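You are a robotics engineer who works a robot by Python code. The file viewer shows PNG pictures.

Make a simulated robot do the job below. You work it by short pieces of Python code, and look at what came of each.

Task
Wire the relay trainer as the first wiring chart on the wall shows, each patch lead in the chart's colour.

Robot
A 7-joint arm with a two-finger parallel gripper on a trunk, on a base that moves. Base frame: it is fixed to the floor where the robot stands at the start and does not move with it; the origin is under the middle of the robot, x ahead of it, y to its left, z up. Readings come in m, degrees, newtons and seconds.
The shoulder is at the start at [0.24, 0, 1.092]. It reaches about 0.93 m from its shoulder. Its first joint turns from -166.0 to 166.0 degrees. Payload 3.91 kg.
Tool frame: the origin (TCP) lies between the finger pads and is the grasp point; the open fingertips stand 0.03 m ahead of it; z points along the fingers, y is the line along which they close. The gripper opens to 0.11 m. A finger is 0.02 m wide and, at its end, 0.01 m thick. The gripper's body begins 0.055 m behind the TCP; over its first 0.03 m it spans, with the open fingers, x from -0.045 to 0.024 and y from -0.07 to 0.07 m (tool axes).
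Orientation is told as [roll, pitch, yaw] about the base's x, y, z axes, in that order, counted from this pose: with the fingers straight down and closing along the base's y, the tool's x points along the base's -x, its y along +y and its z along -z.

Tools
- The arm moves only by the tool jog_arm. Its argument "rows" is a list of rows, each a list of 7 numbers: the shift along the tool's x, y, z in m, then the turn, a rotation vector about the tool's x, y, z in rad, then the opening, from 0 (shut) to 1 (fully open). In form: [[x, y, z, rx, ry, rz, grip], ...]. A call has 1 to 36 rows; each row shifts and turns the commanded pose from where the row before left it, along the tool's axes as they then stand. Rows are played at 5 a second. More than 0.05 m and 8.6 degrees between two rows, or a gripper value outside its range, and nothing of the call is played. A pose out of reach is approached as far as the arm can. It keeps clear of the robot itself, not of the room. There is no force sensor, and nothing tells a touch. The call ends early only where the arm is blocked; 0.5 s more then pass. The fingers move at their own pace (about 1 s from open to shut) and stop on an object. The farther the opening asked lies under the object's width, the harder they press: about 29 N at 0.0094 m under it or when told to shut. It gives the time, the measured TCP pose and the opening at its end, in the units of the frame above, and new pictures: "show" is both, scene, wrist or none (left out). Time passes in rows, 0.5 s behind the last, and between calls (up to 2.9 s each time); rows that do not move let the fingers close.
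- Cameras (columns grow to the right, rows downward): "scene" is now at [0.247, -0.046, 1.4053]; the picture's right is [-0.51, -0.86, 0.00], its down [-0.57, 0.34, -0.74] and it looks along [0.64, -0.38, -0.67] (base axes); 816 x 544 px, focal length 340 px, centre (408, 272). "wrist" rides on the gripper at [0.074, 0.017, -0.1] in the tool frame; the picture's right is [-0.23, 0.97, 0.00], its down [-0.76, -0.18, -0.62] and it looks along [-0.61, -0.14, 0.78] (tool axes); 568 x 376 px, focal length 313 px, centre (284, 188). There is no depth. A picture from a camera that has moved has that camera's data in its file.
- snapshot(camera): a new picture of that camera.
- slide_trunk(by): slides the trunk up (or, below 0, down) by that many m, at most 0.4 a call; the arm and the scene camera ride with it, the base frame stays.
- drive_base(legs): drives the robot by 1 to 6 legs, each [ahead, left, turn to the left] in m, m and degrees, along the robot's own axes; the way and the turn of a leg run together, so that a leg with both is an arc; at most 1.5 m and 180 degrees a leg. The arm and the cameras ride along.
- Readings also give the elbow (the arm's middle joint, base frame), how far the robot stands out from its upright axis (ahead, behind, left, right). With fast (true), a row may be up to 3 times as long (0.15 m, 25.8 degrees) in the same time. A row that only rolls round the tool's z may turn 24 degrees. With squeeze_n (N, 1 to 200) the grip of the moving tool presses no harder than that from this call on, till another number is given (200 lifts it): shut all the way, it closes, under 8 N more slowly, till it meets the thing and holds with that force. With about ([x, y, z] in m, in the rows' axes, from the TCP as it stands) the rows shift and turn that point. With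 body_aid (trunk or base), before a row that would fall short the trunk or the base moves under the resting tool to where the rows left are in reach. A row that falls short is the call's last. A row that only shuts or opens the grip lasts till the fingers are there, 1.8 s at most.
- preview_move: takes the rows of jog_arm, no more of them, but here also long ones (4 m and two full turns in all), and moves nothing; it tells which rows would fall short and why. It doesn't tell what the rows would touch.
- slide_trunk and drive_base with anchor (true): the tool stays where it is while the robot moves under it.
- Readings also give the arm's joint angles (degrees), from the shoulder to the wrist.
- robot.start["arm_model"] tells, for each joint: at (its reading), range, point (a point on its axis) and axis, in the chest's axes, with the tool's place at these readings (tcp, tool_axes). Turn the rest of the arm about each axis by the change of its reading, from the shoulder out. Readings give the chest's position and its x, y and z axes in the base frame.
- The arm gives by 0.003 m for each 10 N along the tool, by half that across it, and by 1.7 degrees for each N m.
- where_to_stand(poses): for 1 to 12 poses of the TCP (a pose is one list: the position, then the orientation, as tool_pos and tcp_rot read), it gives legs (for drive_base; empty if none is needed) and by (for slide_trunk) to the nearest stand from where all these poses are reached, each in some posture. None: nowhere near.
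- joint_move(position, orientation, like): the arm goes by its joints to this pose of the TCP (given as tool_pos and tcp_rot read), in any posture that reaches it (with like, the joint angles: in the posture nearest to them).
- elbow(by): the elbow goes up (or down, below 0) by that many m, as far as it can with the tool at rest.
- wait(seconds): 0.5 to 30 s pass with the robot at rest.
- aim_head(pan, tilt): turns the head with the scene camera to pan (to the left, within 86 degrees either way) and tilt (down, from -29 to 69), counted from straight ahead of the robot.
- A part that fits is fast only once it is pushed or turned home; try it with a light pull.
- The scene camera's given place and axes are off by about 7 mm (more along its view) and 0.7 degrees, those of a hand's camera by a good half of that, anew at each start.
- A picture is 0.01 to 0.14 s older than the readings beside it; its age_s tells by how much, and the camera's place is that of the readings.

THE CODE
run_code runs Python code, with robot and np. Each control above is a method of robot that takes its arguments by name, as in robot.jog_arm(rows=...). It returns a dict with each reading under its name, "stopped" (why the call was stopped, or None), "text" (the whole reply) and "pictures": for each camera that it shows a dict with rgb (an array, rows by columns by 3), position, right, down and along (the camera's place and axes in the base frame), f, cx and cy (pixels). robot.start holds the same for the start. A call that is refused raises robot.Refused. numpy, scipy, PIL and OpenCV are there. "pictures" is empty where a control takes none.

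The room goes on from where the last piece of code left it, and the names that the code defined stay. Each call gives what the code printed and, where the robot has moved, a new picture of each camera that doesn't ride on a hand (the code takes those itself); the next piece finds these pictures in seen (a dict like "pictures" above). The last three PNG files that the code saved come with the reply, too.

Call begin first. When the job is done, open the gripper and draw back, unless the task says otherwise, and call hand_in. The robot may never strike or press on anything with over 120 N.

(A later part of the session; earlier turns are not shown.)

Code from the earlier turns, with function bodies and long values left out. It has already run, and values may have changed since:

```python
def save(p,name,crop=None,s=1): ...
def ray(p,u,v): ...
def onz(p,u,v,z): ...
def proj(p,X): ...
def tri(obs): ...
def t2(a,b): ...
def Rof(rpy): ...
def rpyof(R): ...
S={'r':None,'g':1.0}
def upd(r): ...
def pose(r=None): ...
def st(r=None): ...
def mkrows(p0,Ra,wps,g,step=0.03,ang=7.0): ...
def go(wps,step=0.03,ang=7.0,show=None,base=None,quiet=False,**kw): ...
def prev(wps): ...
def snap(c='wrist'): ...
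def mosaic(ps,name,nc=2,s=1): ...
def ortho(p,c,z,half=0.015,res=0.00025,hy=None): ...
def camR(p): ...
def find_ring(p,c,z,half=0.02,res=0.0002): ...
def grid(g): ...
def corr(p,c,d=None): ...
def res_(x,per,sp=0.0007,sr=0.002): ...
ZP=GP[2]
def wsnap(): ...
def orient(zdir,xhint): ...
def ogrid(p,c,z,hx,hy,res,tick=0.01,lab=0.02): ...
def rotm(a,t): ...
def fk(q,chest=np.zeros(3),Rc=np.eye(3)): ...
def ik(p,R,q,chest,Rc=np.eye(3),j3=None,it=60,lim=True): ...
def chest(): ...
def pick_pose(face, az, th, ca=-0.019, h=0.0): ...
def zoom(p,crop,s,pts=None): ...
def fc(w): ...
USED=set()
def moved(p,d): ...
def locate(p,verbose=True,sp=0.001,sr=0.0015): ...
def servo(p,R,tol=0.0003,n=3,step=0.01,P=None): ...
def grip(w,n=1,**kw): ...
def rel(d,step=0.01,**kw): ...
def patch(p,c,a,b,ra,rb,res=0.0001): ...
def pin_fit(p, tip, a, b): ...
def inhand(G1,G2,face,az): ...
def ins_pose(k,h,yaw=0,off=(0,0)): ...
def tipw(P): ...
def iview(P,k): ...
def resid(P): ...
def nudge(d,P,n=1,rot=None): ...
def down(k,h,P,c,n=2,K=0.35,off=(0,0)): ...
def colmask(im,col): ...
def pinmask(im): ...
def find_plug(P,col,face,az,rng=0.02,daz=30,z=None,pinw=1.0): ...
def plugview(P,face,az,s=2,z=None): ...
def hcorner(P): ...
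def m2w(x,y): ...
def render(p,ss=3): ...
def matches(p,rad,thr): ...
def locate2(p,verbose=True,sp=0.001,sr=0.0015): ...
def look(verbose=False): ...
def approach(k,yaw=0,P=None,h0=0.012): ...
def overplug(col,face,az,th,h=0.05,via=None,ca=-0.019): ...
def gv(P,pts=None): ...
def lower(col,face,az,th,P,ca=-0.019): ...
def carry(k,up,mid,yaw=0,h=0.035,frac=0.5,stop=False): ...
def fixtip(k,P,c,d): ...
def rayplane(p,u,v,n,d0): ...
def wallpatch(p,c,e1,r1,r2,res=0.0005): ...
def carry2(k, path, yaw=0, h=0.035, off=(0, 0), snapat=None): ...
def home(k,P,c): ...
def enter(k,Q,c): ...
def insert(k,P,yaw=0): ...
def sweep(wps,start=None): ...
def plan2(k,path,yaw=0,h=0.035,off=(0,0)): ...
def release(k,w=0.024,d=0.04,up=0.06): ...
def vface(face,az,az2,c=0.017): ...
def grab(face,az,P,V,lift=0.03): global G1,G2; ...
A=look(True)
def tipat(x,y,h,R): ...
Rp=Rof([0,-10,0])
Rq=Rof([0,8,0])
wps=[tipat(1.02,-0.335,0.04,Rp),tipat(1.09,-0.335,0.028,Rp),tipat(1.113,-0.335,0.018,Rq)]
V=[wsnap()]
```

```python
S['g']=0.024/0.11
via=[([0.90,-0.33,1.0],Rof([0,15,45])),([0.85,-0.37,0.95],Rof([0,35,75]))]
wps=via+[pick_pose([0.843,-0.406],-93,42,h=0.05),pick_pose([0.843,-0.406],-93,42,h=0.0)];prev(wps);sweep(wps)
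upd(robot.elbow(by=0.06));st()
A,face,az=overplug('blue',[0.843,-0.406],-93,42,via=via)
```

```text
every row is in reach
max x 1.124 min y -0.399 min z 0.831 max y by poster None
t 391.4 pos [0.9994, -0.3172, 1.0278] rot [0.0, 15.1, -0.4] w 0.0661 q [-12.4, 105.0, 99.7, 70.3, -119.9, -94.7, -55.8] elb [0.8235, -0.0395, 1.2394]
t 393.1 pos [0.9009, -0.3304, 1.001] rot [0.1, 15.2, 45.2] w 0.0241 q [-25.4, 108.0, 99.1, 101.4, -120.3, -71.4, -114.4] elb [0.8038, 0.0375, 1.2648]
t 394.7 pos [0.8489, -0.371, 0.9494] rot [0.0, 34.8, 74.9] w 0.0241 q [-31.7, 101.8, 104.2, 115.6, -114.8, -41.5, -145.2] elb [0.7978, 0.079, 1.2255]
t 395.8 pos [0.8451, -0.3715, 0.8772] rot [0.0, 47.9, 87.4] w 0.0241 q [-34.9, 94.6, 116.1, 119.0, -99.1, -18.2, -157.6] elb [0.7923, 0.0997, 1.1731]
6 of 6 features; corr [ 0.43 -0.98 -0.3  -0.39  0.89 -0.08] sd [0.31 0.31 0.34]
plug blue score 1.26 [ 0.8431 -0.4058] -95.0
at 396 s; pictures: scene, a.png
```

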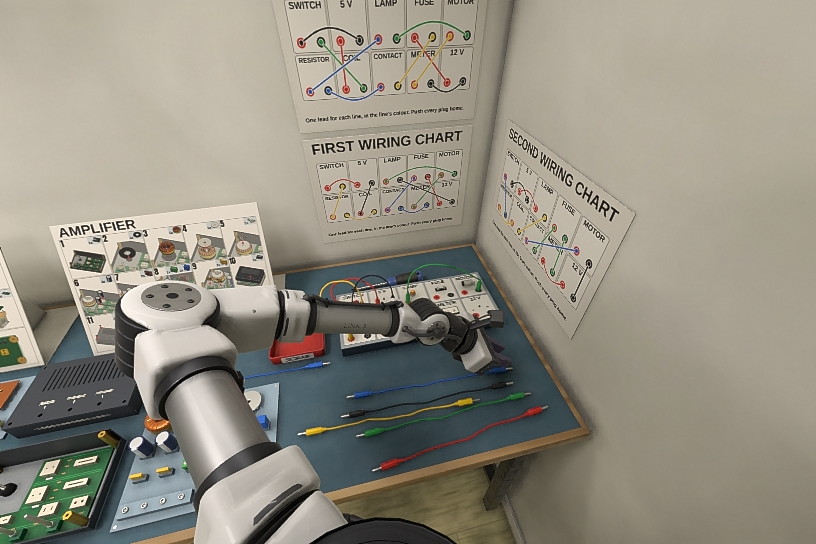

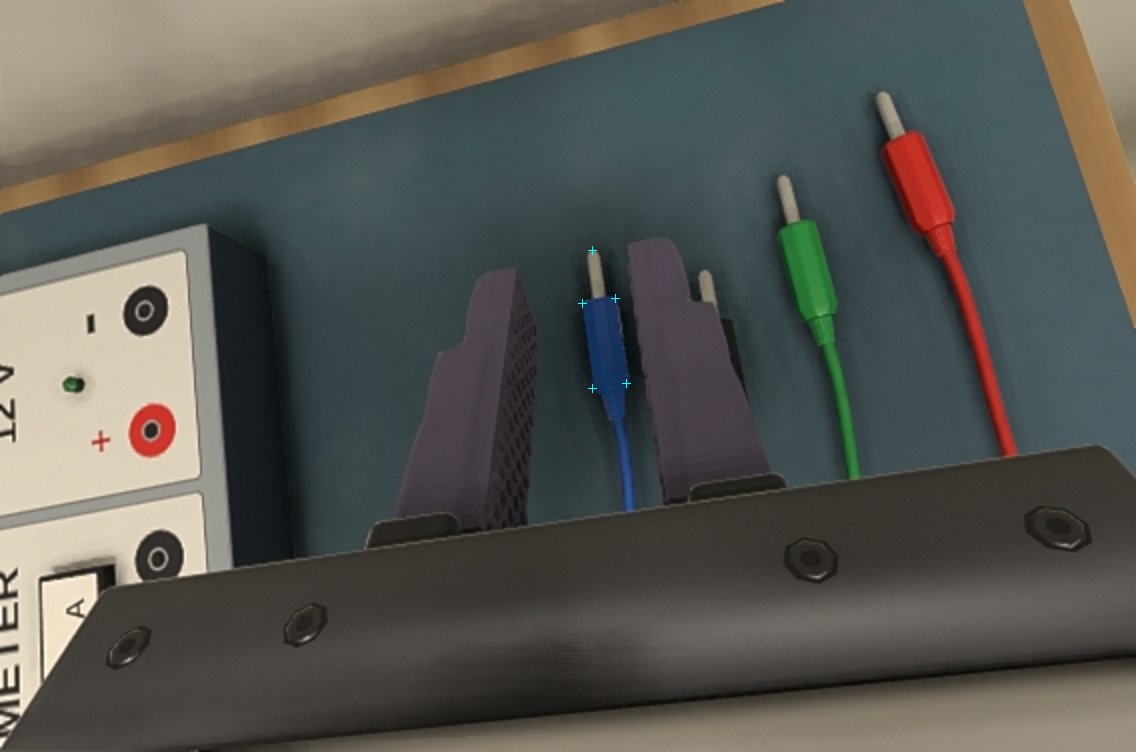

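```python
upd(robot.elbow(by=-0.04));st();A=look()
P,face,az,V=lower('blue',face,az,42,A)
grab(face,az,P,V);st()
path=[([0.86,-0.32,0.885],0),([0.915,-0.26,0.915],0.45),([0.97,-0.24,0.93],0.85)]
plan2('F4',path,0)
```

```text
t 396.8 pos [0.8453, -0.3713, 0.8775] rot [0.0, 47.9, 87.1] w 0.0241 q [-36.8, 92.8, 112.4, 120.0, -97.2, -22.6, -159.2] elb [0.7835, 0.1118, 1.1523]
t 398.4 pos [0.8454, -0.3704, 0.8434] rot [0.1, 48.2, 84.9] w 0.0241 q [-37.0, 87.2, 114.3, 116.4, -99.5, -23.9, -150.0] elb [0.7838, 0.1096, 1.1134]
plug blue score 1.19 [ 0.8432 -0.4062] -95.0
plug blue score 1.16 [ 0.843  -0.4063] -94.5
corner height 1.63 0
pinch 0.0101 1.43
no panel features
no rings
grip 0.0098 corner 2.28 1.51 sd 0.7
in hand [0.0163 0.0007 0.0536] [ 0.6667 -0.      0.7453] {'da': np.float64(-0.45), 'db': np.float64(-0.27), 'ang': np.float64(0.2), 'width': np.float64(3.6)} px [282.1924  91.6829]
in hand [0.0163 0.0007 0.0536] [ 0.6667 -0.      0.7453] {'da': np.float64(-0.45), 'db': np.float64(-0.35), 'ang': np.float64(-0.1), 'width': np.float64(4.0)} px [282.2846  91.6624]
t 404.0 pos [0.8469, -0.3703, 0.8574] rot [0.0, 47.8, 84.7] w 0.0095 q [-36.7, 87.9, 113.6, 116.6, -99.4, -24.7, -150.9] elb [0.7822, 0.1105, 1.1258]
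max x 0.978 min y -0.37 min z 0.86 max y by poster None
every row is in reach
at 404 s; pictures: scene, a.png, b.png
```

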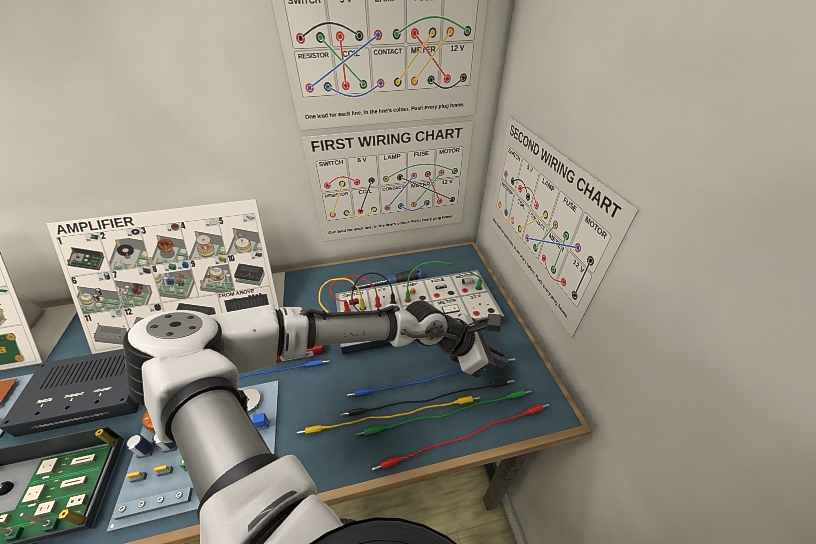

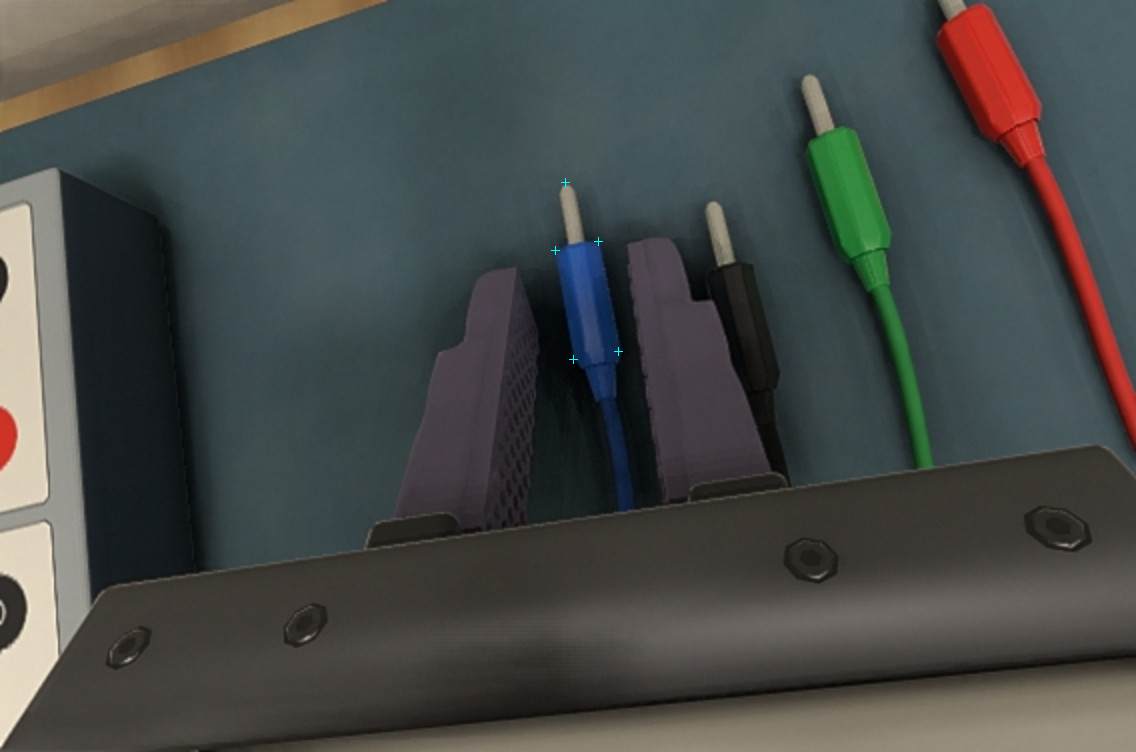

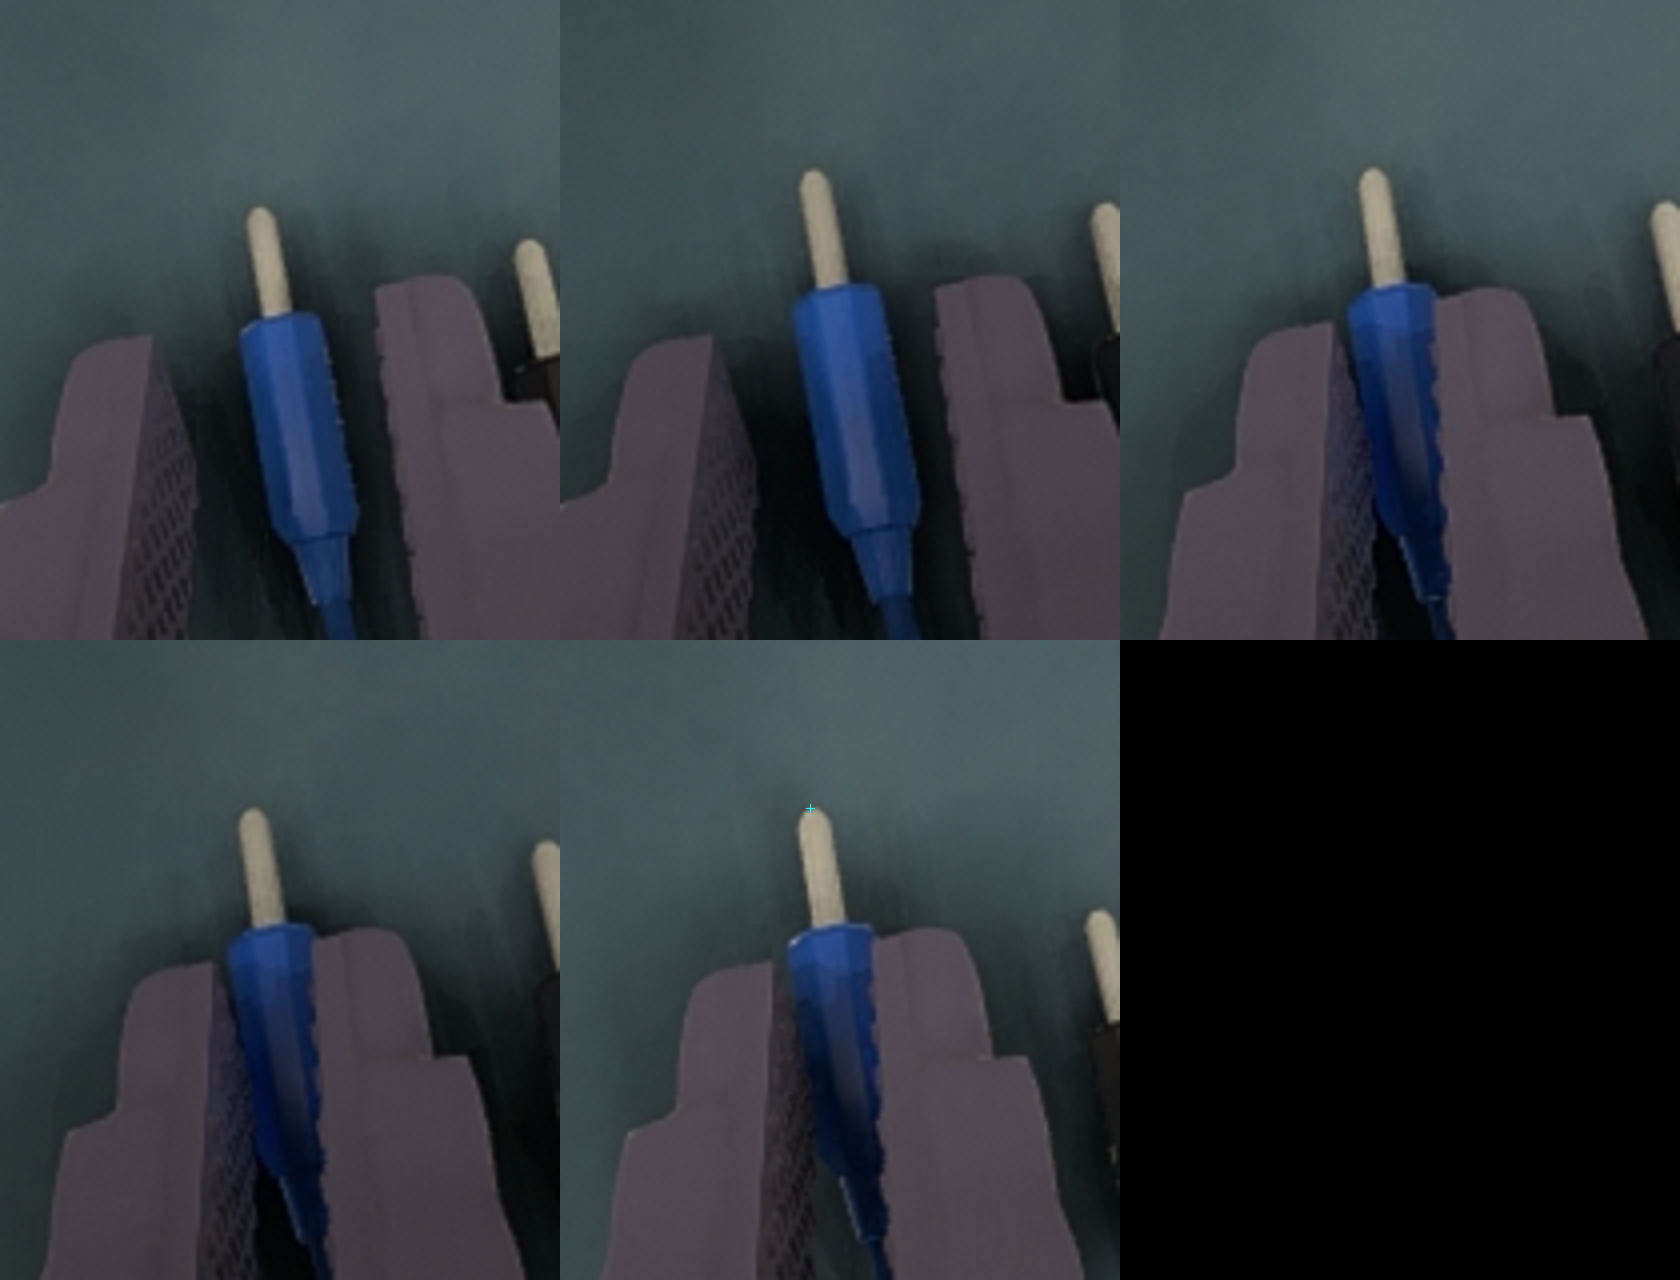

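```python
B=carry2('F4',path,yaw=0,h=0.03,snapat=1)
```

```text
every row is in reach
t 405.3 pos [0.8598, -0.3258, 0.909] rot [0.0, 47.8, 84.7] w 0.0095 q [-45.5, 88.5, 107.6, 119.4, -107.4, -32.6, -142.6] elb [0.7534, 0.154, 1.1429]
t 408.4 pos [0.8986, -0.2709, 0.9283] rot [-17.9, 7.8, 45.1] w 0.0095 q [-38.6, 107.9, 107.1, 120.4, -93.3, -47.5, -126.4] elb [0.7661, 0.1092, 1.2603]
t 410.3 pos [0.9472, -0.2448, 0.9319] rot [-9.9, -30.2, 15.7] w 0.0095 q [-33.7, 108.2, 109.4, 124.1, -59.9, -64.5, -114.9] elb [0.7838, 0.0829, 1.2612]
t 411.6 pos [0.9631, -0.2385, 0.9168] rot [-0.3, -41.9, 0.2] w 0.0095 q [-30.6, 108.2, 116.2, 125.2, -44.6, -67.0, -112.5] elb [0.7894, 0.0685, 1.2575]
35 of 35 features; corr [ 1.8   0.7  -1.18  0.9  -1.12  1.35] sd [0.06 0.1  0.09]
at 412 s; pictures: scene, b.png, a.png, c.png
```

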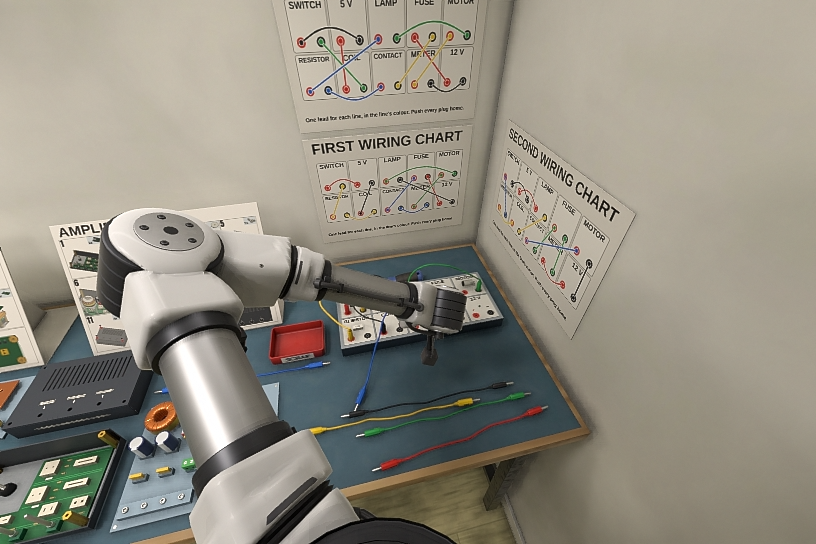

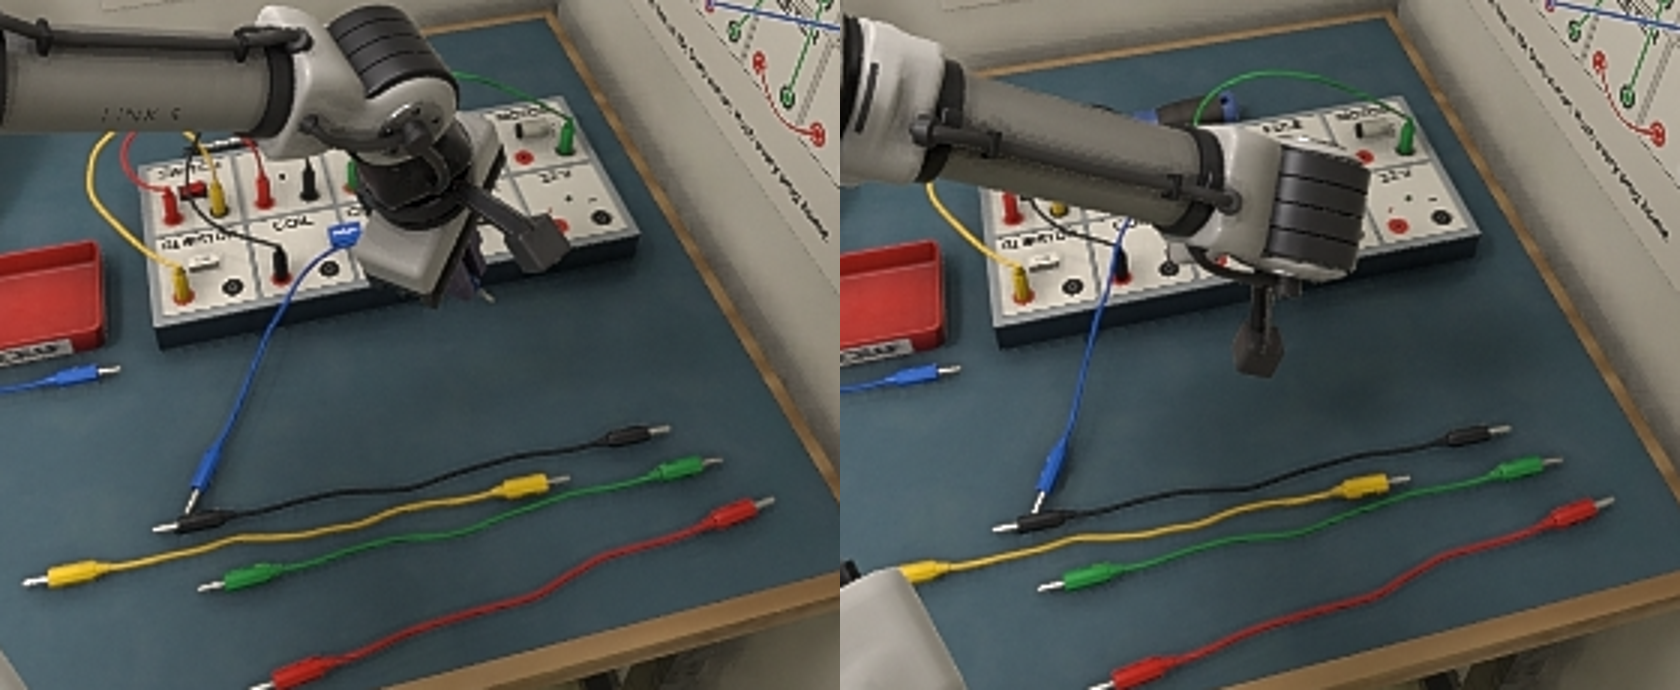

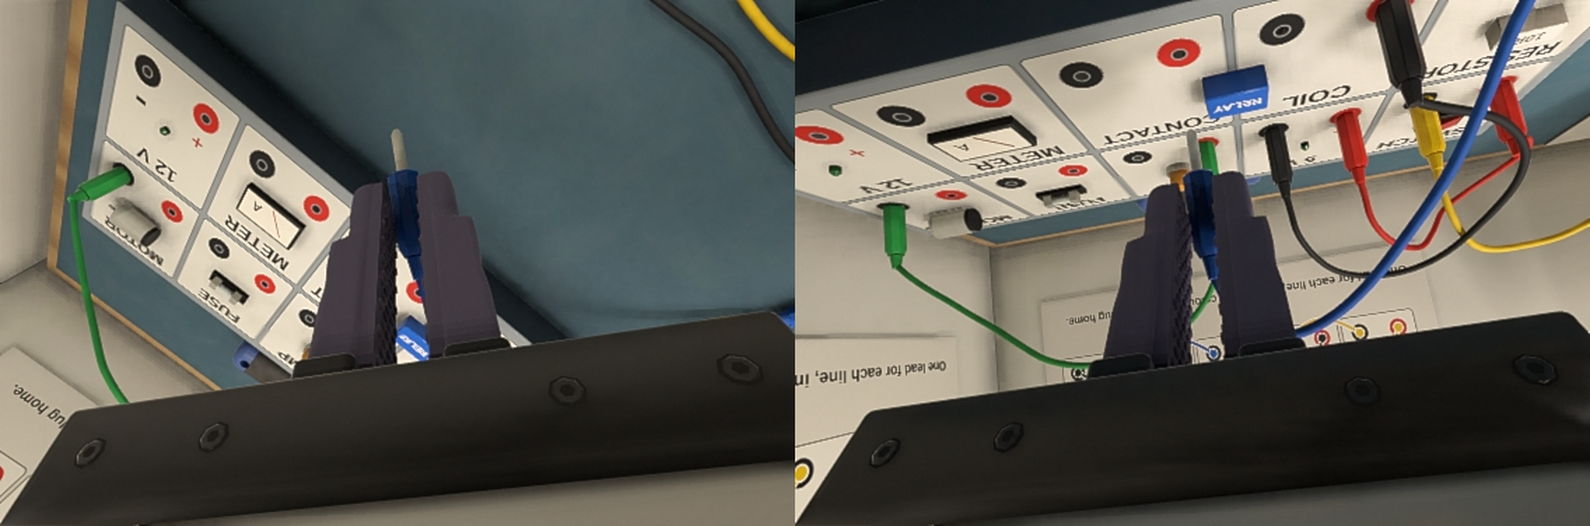

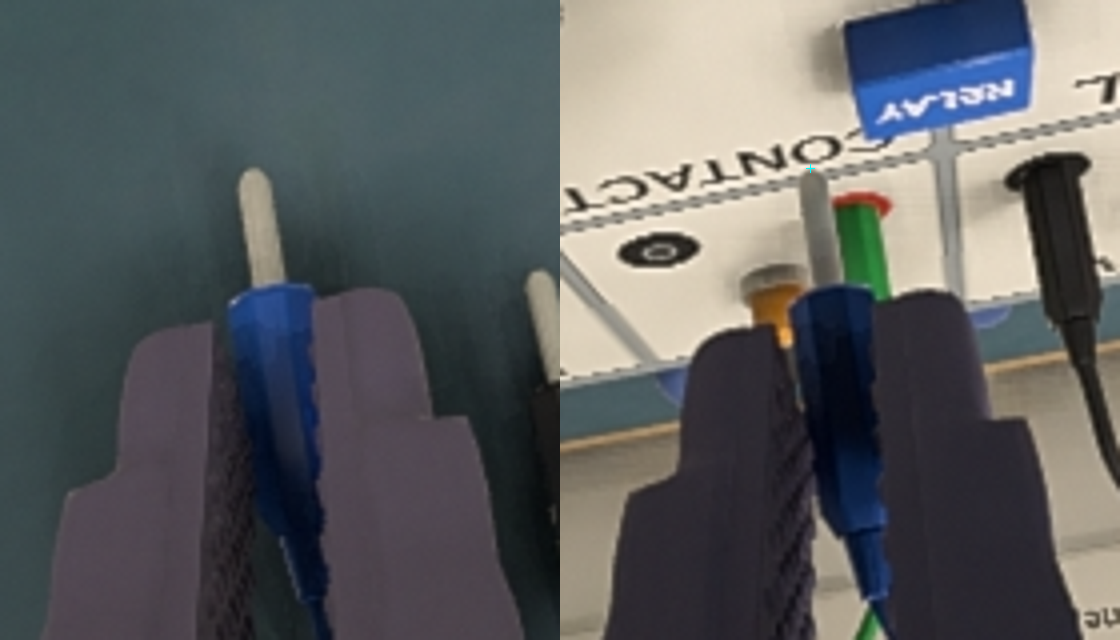

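```python
Q,c,ok=insert('F4',B);st()
if ok: A,B=release('F4')
```

```text
tip at [ 0.21 -0.52 11.29] axis [-0.08 -0.24] 29
h 7.0: tip at [-0.68 -0.36  7.41] cmd [0. 0. 7.] axis [-0.03  0.2 ] 27 rings, w 0.0095
h 3.0: tip at [-0.36  0.5   3.04] cmd [0. 0. 3.] axis [0.01 0.18] 27 rings, w 0.0095
h -4.0: tip at [-0.74  0.35 -4.61] cmd [ 0.  0. -4.] axis [0.1  0.18] 24 rings, w 0.0095
h -11.0: tip at [ -0.76   0.34 -10.33] cmd [  0.   0. -11.] axis [0.17 0.24] 21 rings, w 0.0095
h -17.0: tip at [ -0.49   0.2  -12.69] cmd [  0.   0. -17.] axis [0.63 0.22] 22 rings, w 0.0095
h -22.5: tip at [ -0.44   0.22 -17.25] cmd [  0.    0.  -22.5] axis [0.71 0.2 ] 19 rings, w 0.0095
h -24.8: tip at [ -0.34   0.2  -17.28] cmd [  0.    0.  -24.8] axis [0.97 0.19] 18 rings, w 0.0095
h -18.1: tip at [ -0.62   0.23 -17.28] cmd [  0.     0.   -18.08] axis [0.42 0.21] 20 rings, w 0.0095
home
t 418.9 pos [0.9597, -0.2387, 0.8697] rot [0.2, -42.0, 0.0] w 0.0095 q [-28.3, 102.7, 121.1, 123.0, -37.7, -68.2, -115.3] elb [0.8035, 0.0638, 1.2202]
t 422.5 pos [0.9216, -0.2388, 0.9587] rot [0.0, -41.6, 0.2] w 0.0238 q [-34.8, 108.2, 107.3, 133.1, -49.0, -75.0, -110.6] elb [0.7822, 0.091, 1.2617]
at 423 s; pictures: scene, b.png, c.png, a.png
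```

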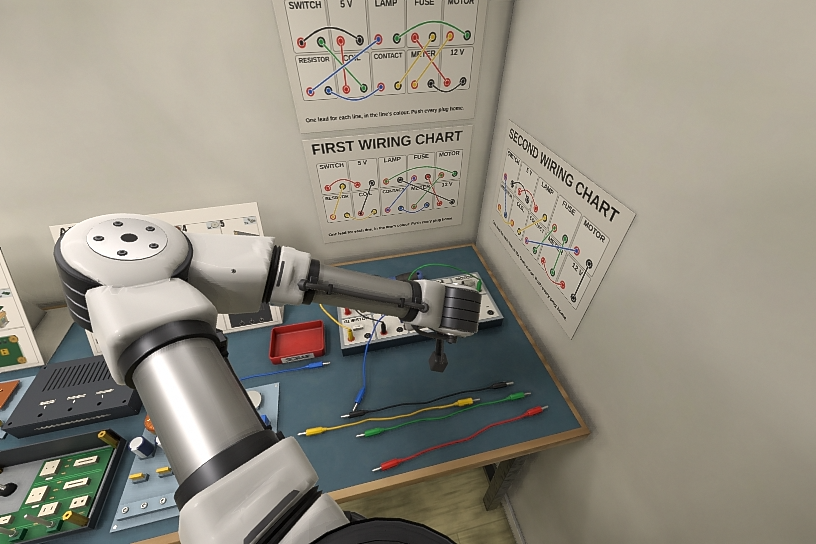

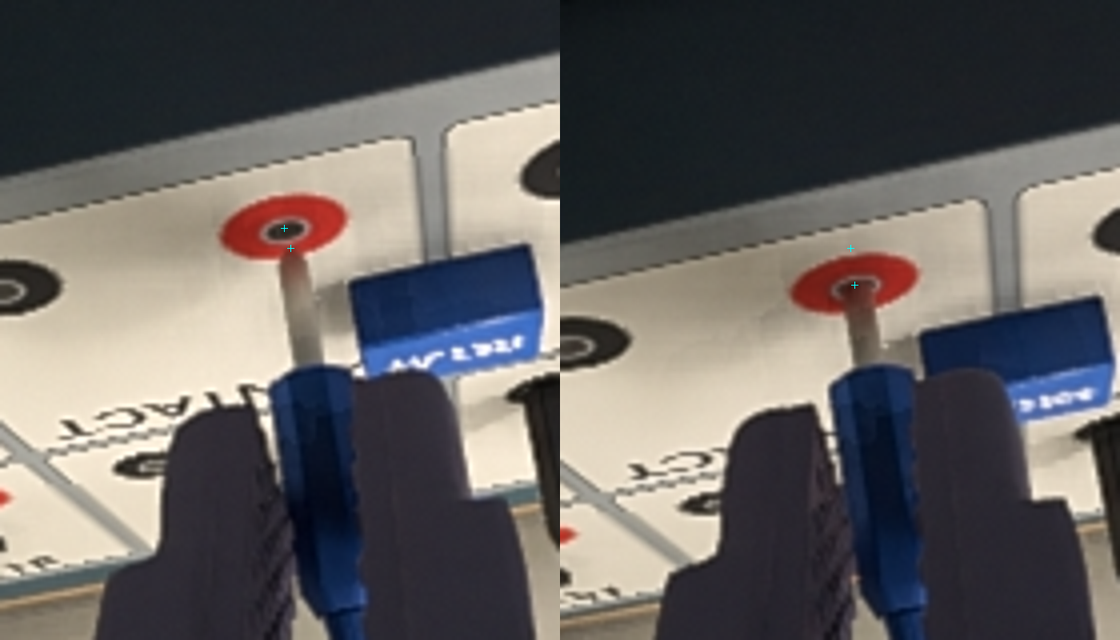

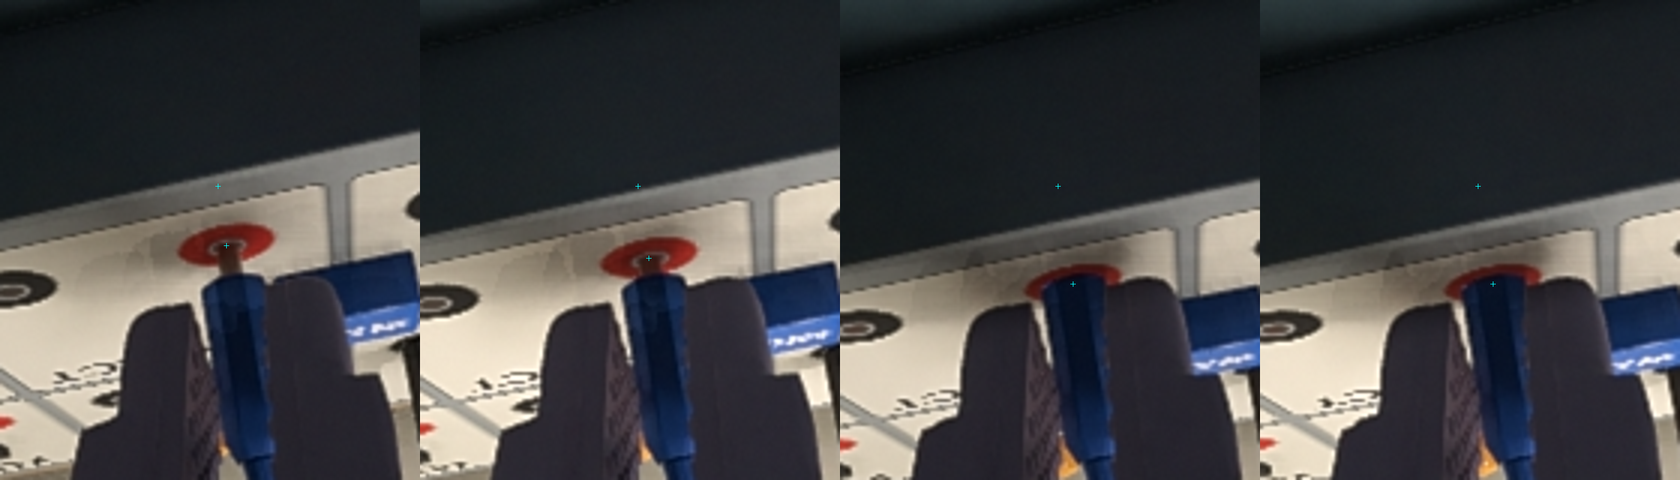

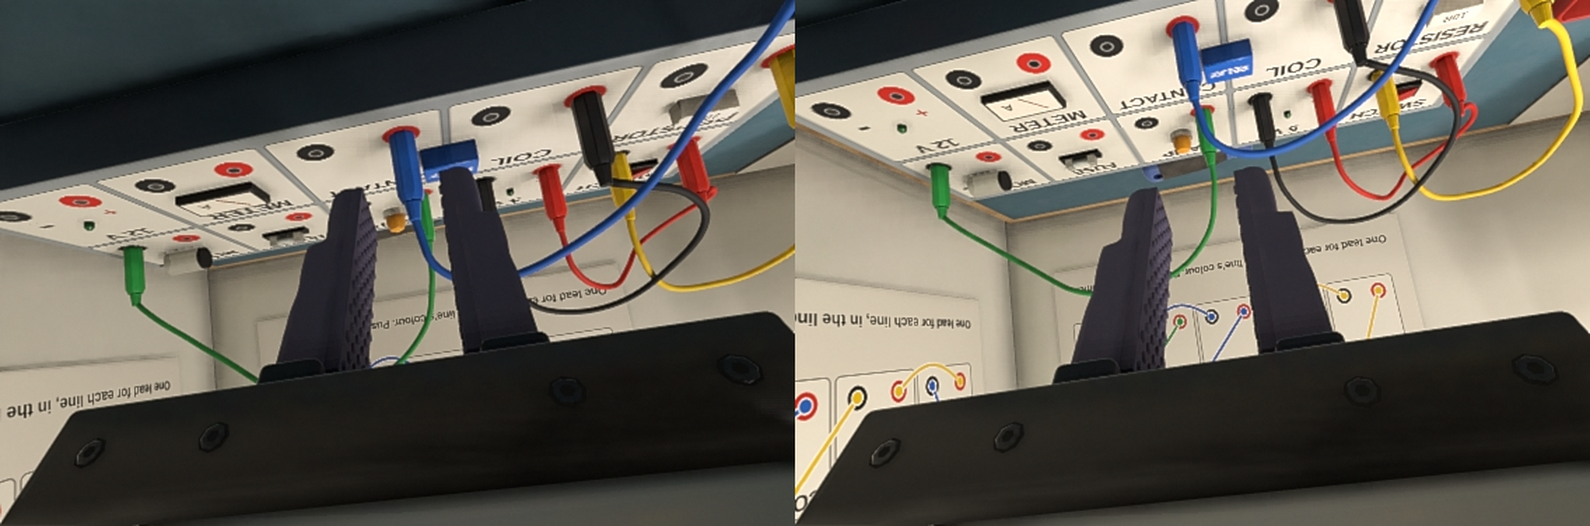

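```python
S['g']=0.028/0.11
via=[([0.88,-0.15,1.0],Rof([0,-15,-15]))]
wps=via+[pick_pose([0.845,-0.083],150,80,h=0.07,ca=-0.024)];prev(wps);sweep(wps)
A,face,az=overplug('blue',[0.845,-0.083],150,80,h=0.07,via=via,ca=-0.024)
```

```text
every row is in reach
max x 0.981 min y -0.311 min z 0.948 max y by poster None
t 424.0 pos [0.8792, -0.1496, 1.0004] rot [-0.1, -15.3, -15.3] w 0.028 q [-58.1, 106.8, 90.7, 132.3, -88.6, -70.2, -61.3] elb [0.6873, 0.1979, 1.2639]
t 425.7 pos [0.8608, -0.0922, 0.9013] rot [-0.1, 10.4, -29.8] w 0.028 q [-53.1, 100.6, 105.8, 119.9, -97.7, -79.6, -33.7] elb [0.7151, 0.1846, 1.2188]
no panel features
no rings
plug blue score 1.30 [ 0.8488 -0.0759] 147.0
at 426 s; pictures: scene, a.png
```

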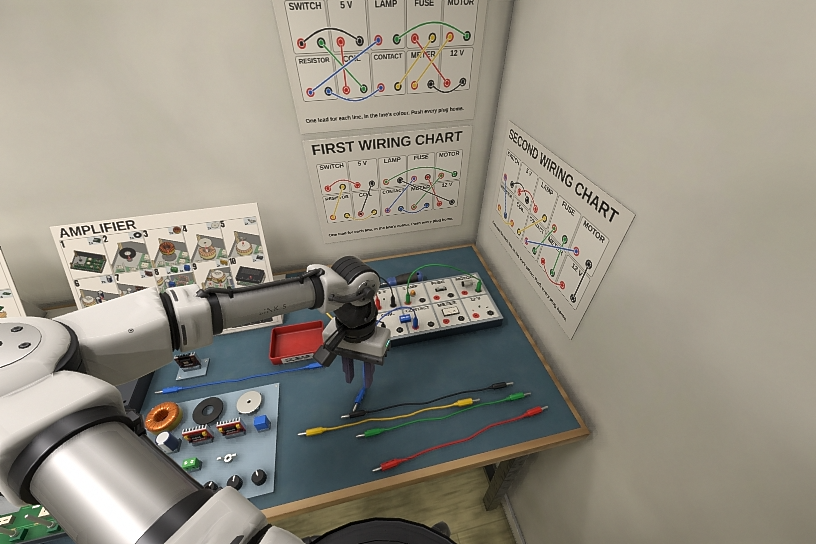

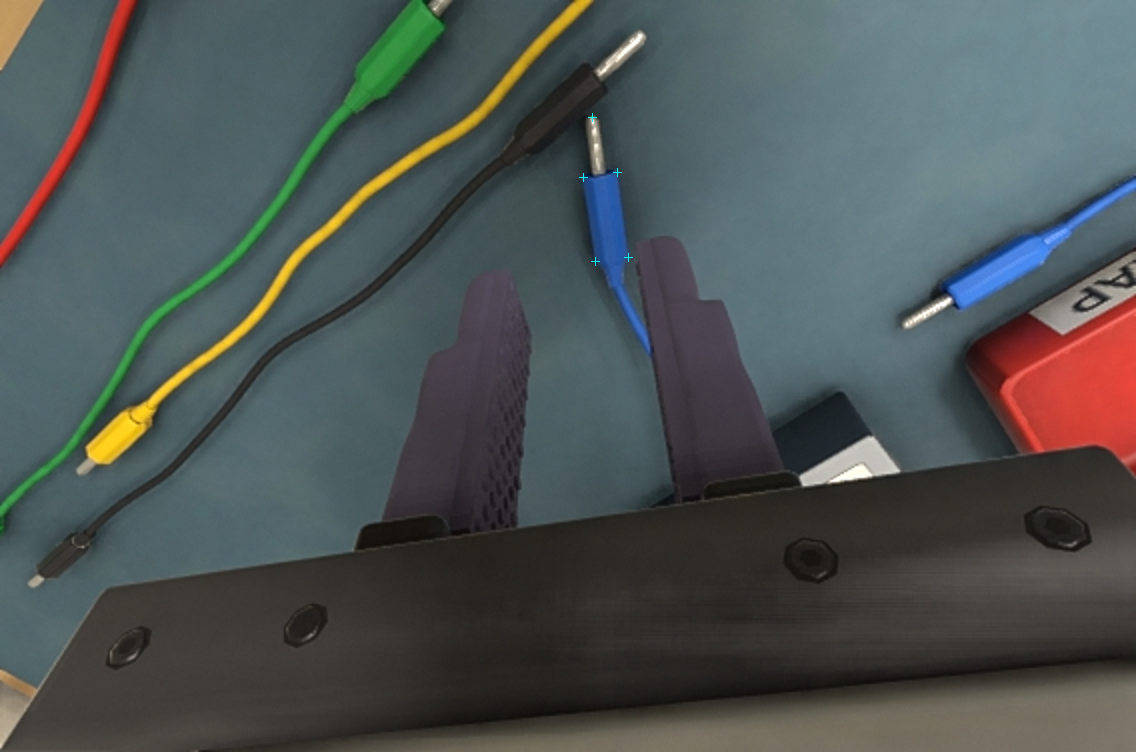

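```python
def reposition(col,face,az,P,face2,az2,th=80,ca=-0.024,lift=0.012,via=None,w=0.024):
    go([pick_pose(face,az,th,h=0.016,ca=ca)],step=0.012,base=P['toolc']);P=look()
    face,az,s=find_plug(P,col,face,az,rng=0.008,daz=15);V=[gv(P)]
    if s<0.8: save(plugview(P,face,az),'a.png');raise Exception('plug not clear')
    go([pick_pose(face,az,th,h=0.0015,ca=ca)],step=0.005,base=P['toolc'],quiet=True);V.append(gv(wsnap()))
    grip(0,2,squeeze_n=15);V.append(gv(wsnap()));print('width',S['r']['grip_width'])
    wps=[pick_pose(face,az,th,h=lift,ca=ca)]+[pick_pose(f,a,th,h=lift,ca=ca) for f,a in (via or [])]+[pick_pose(face2,az2,th,h=lift,ca=ca)]
    go(wps,step=0.012);P=look()
    go([pick_pose(face2,az2,th,h=0.001,ca=ca)],step=0.005,base=P['toolc'],quiet=True);V.append(gv(wsnap()))
    grip(w,2);V.append(gv(wsnap()));rel([0,0,0.05],step=0.015,quiet=True);P=look();V.append(gv(P));mosaic(V,'b.png',nc=3,s=0.8)
    f,a,s=find_plug(P,col,face2,az2);save(plugview(P,f,a),'a.png');return P,f,a
A,face,az=reposition('blue',face,az,A,[0.868,-0.075],92)
```

```text
t 427.0 pos [0.8652, -0.0871, 0.8503] rot [0.1, 9.8, -32.7] w 0.028 q [-51.7, 96.7, 111.5, 117.6, -91.3, -76.1, -31.1] elb [0.7246, 0.18, 1.19]
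plug blue score 1.28 [ 0.8477 -0.0767] 147.5
width 0.01
t 431.9 pos [0.8676, -0.0936, 0.8446] rot [0.1, 9.8, -88.2] w 0.01 q [-48.7, 99.0, 114.8, 121.7, -81.8, -73.7, 14.8] elb [0.7361, 0.1682, 1.2052]
plug blue score 1.35 [ 0.8682 -0.0743] 92.0
at 435 s; pictures: scene, b.png, a.png
```

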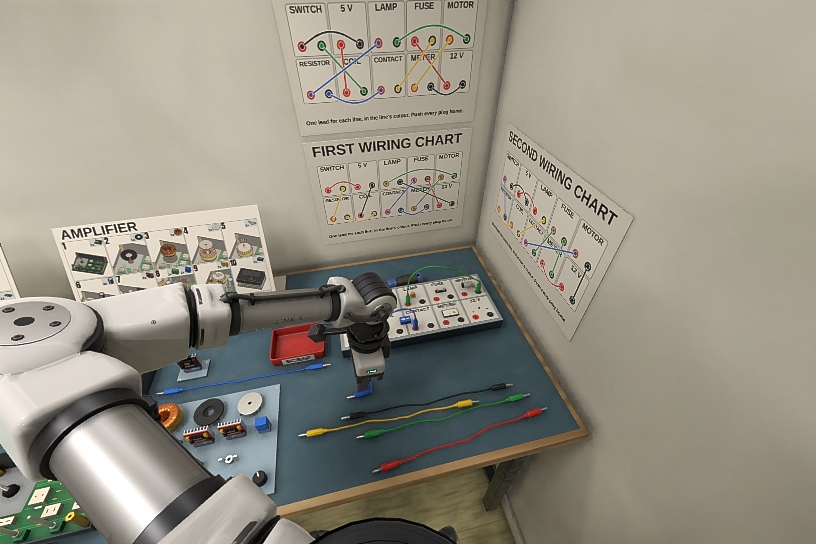

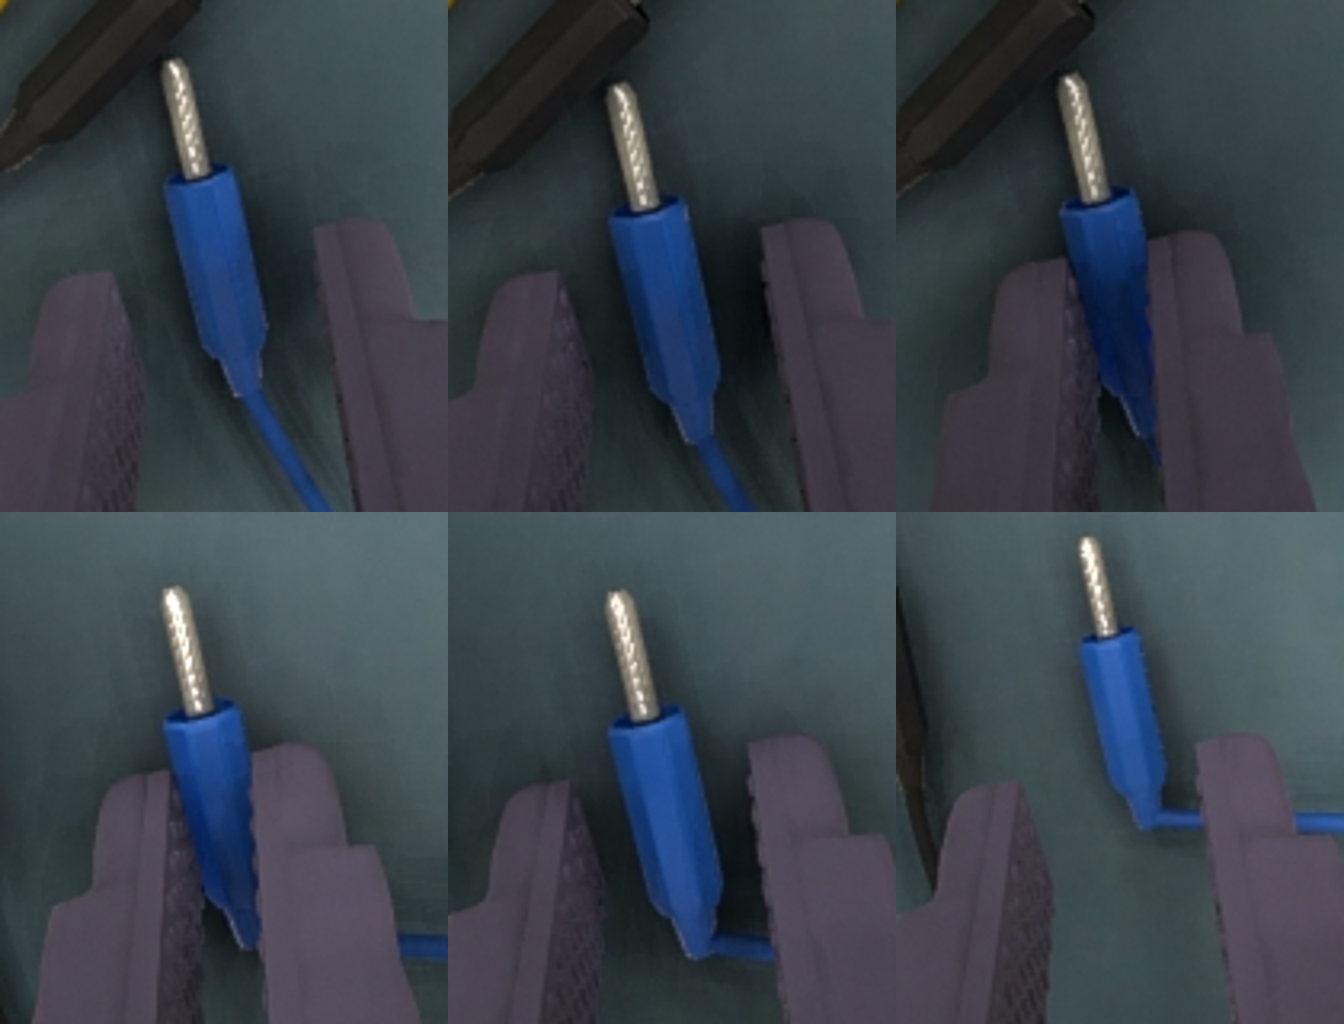

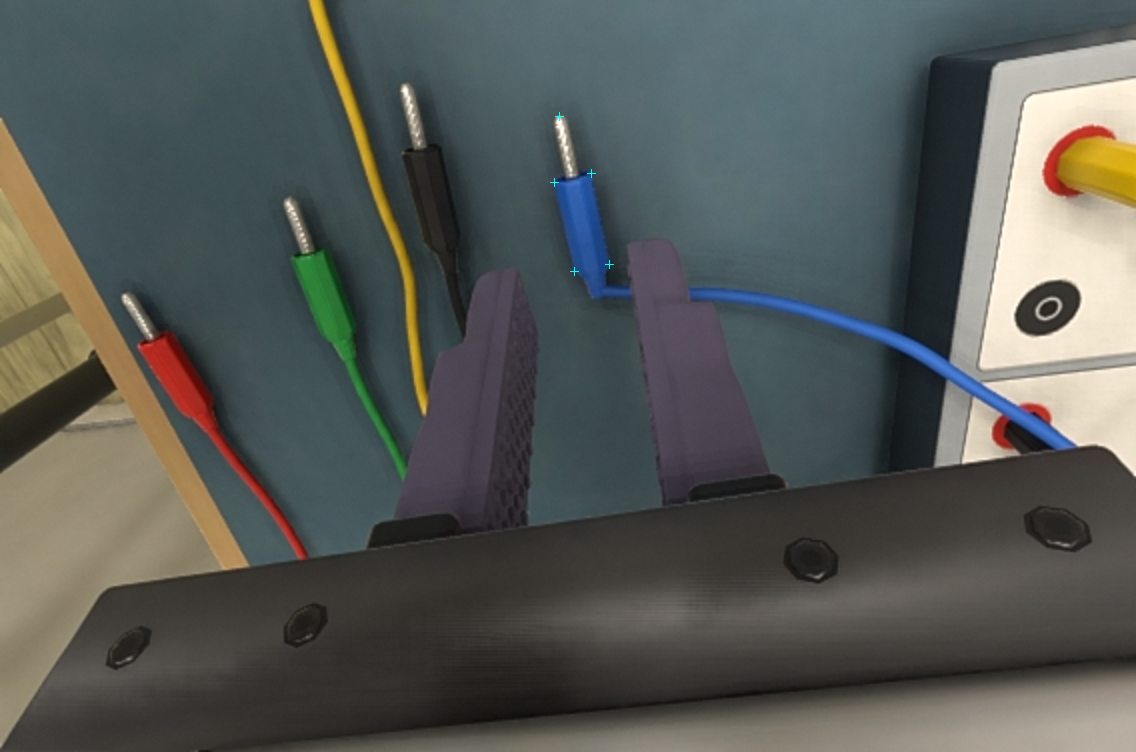

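```python
import inspect
st()
print(face,az,USED)
p=snap('scene'); save(p,'a.png')
w=wsnap(); save(w,'b.png')
```

```text
t 434.9 pos [0.8694, -0.0965, 0.884] rot [0.2, 9.9, -87.8] w 0.0241 q [-49.8, 102.2, 110.3, 123.2, -86.4, -76.0, 15.5] elb [0.7341, 0.1687, 1.2271]
[ 0.8682 -0.0743] 92.0 {'B1', 'F4', 'B4', 'B9', 'B0', 'B2', 'B3', 'F0', 'F2'}
at 435 s; pictures: a.png, b.png
```

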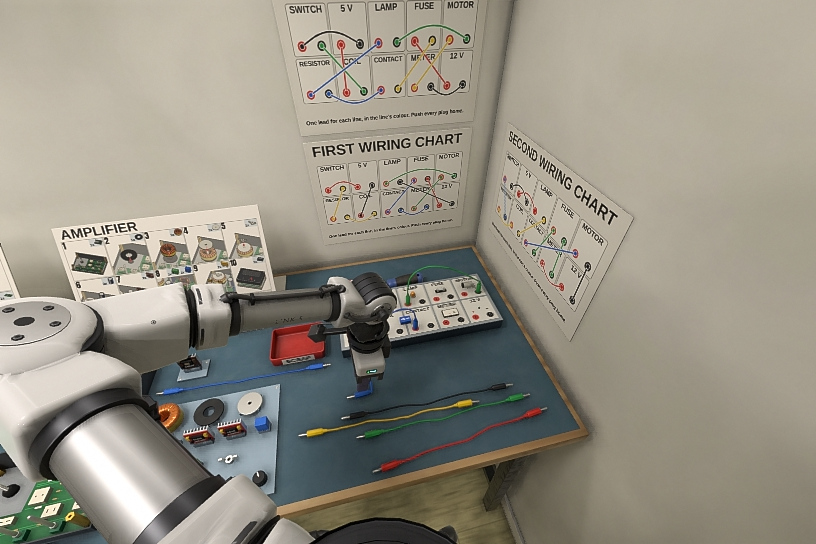

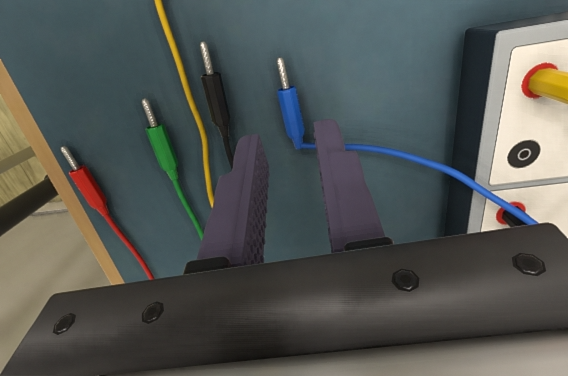

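```python
save(zoom(p,(305,125,480,250),6),'a.png')
```

```text
at 435 s; pictures: a.png
```

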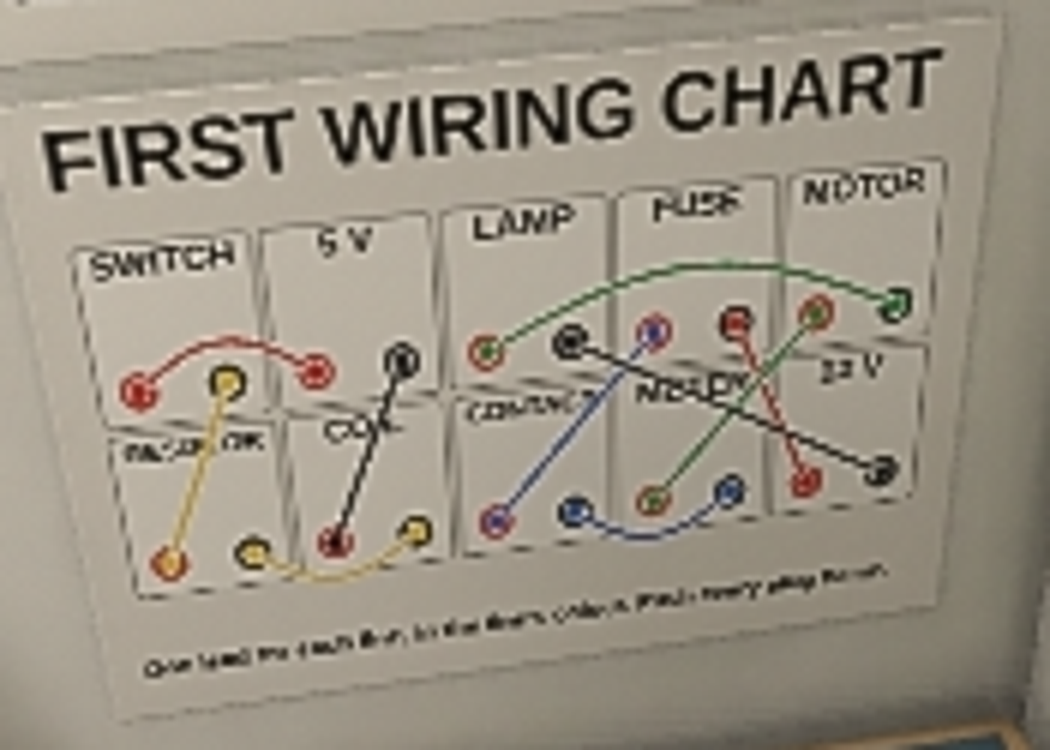

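```python
th=38
print(pick_pose(face,az,th,h=0.05));prev([pick_pose(face,az,th,h=0.05),pick_pose(face,az,th,h=0.0)])
A,face,az=overplug('blue',face,az,th,h=0.05)
save(A,'b.png',s=1.5)
```

```text
(array([ 0.8694, -0.1108,  0.8775]), array([[-0.0215,  0.9994, -0.0275],
       [ 0.6153,  0.0349,  0.7875],
       [ 0.788 , -0.    , -0.6157]]))
every row is in reach
t 436.8 pos [0.8698, -0.1124, 0.8772] rot [-0.4, 52.3, -88.1] w 0.0241 q [-19.1, 102.7, 125.8, 109.7, -89.8, -104.6, 1.5] elb [0.8221, 0.0101, 1.2244]
no panel features
no rings
plug blue score 1.26 [ 0.8684 -0.0748] 92.5
at 437 s; pictures: scene, a.png, b.png
```

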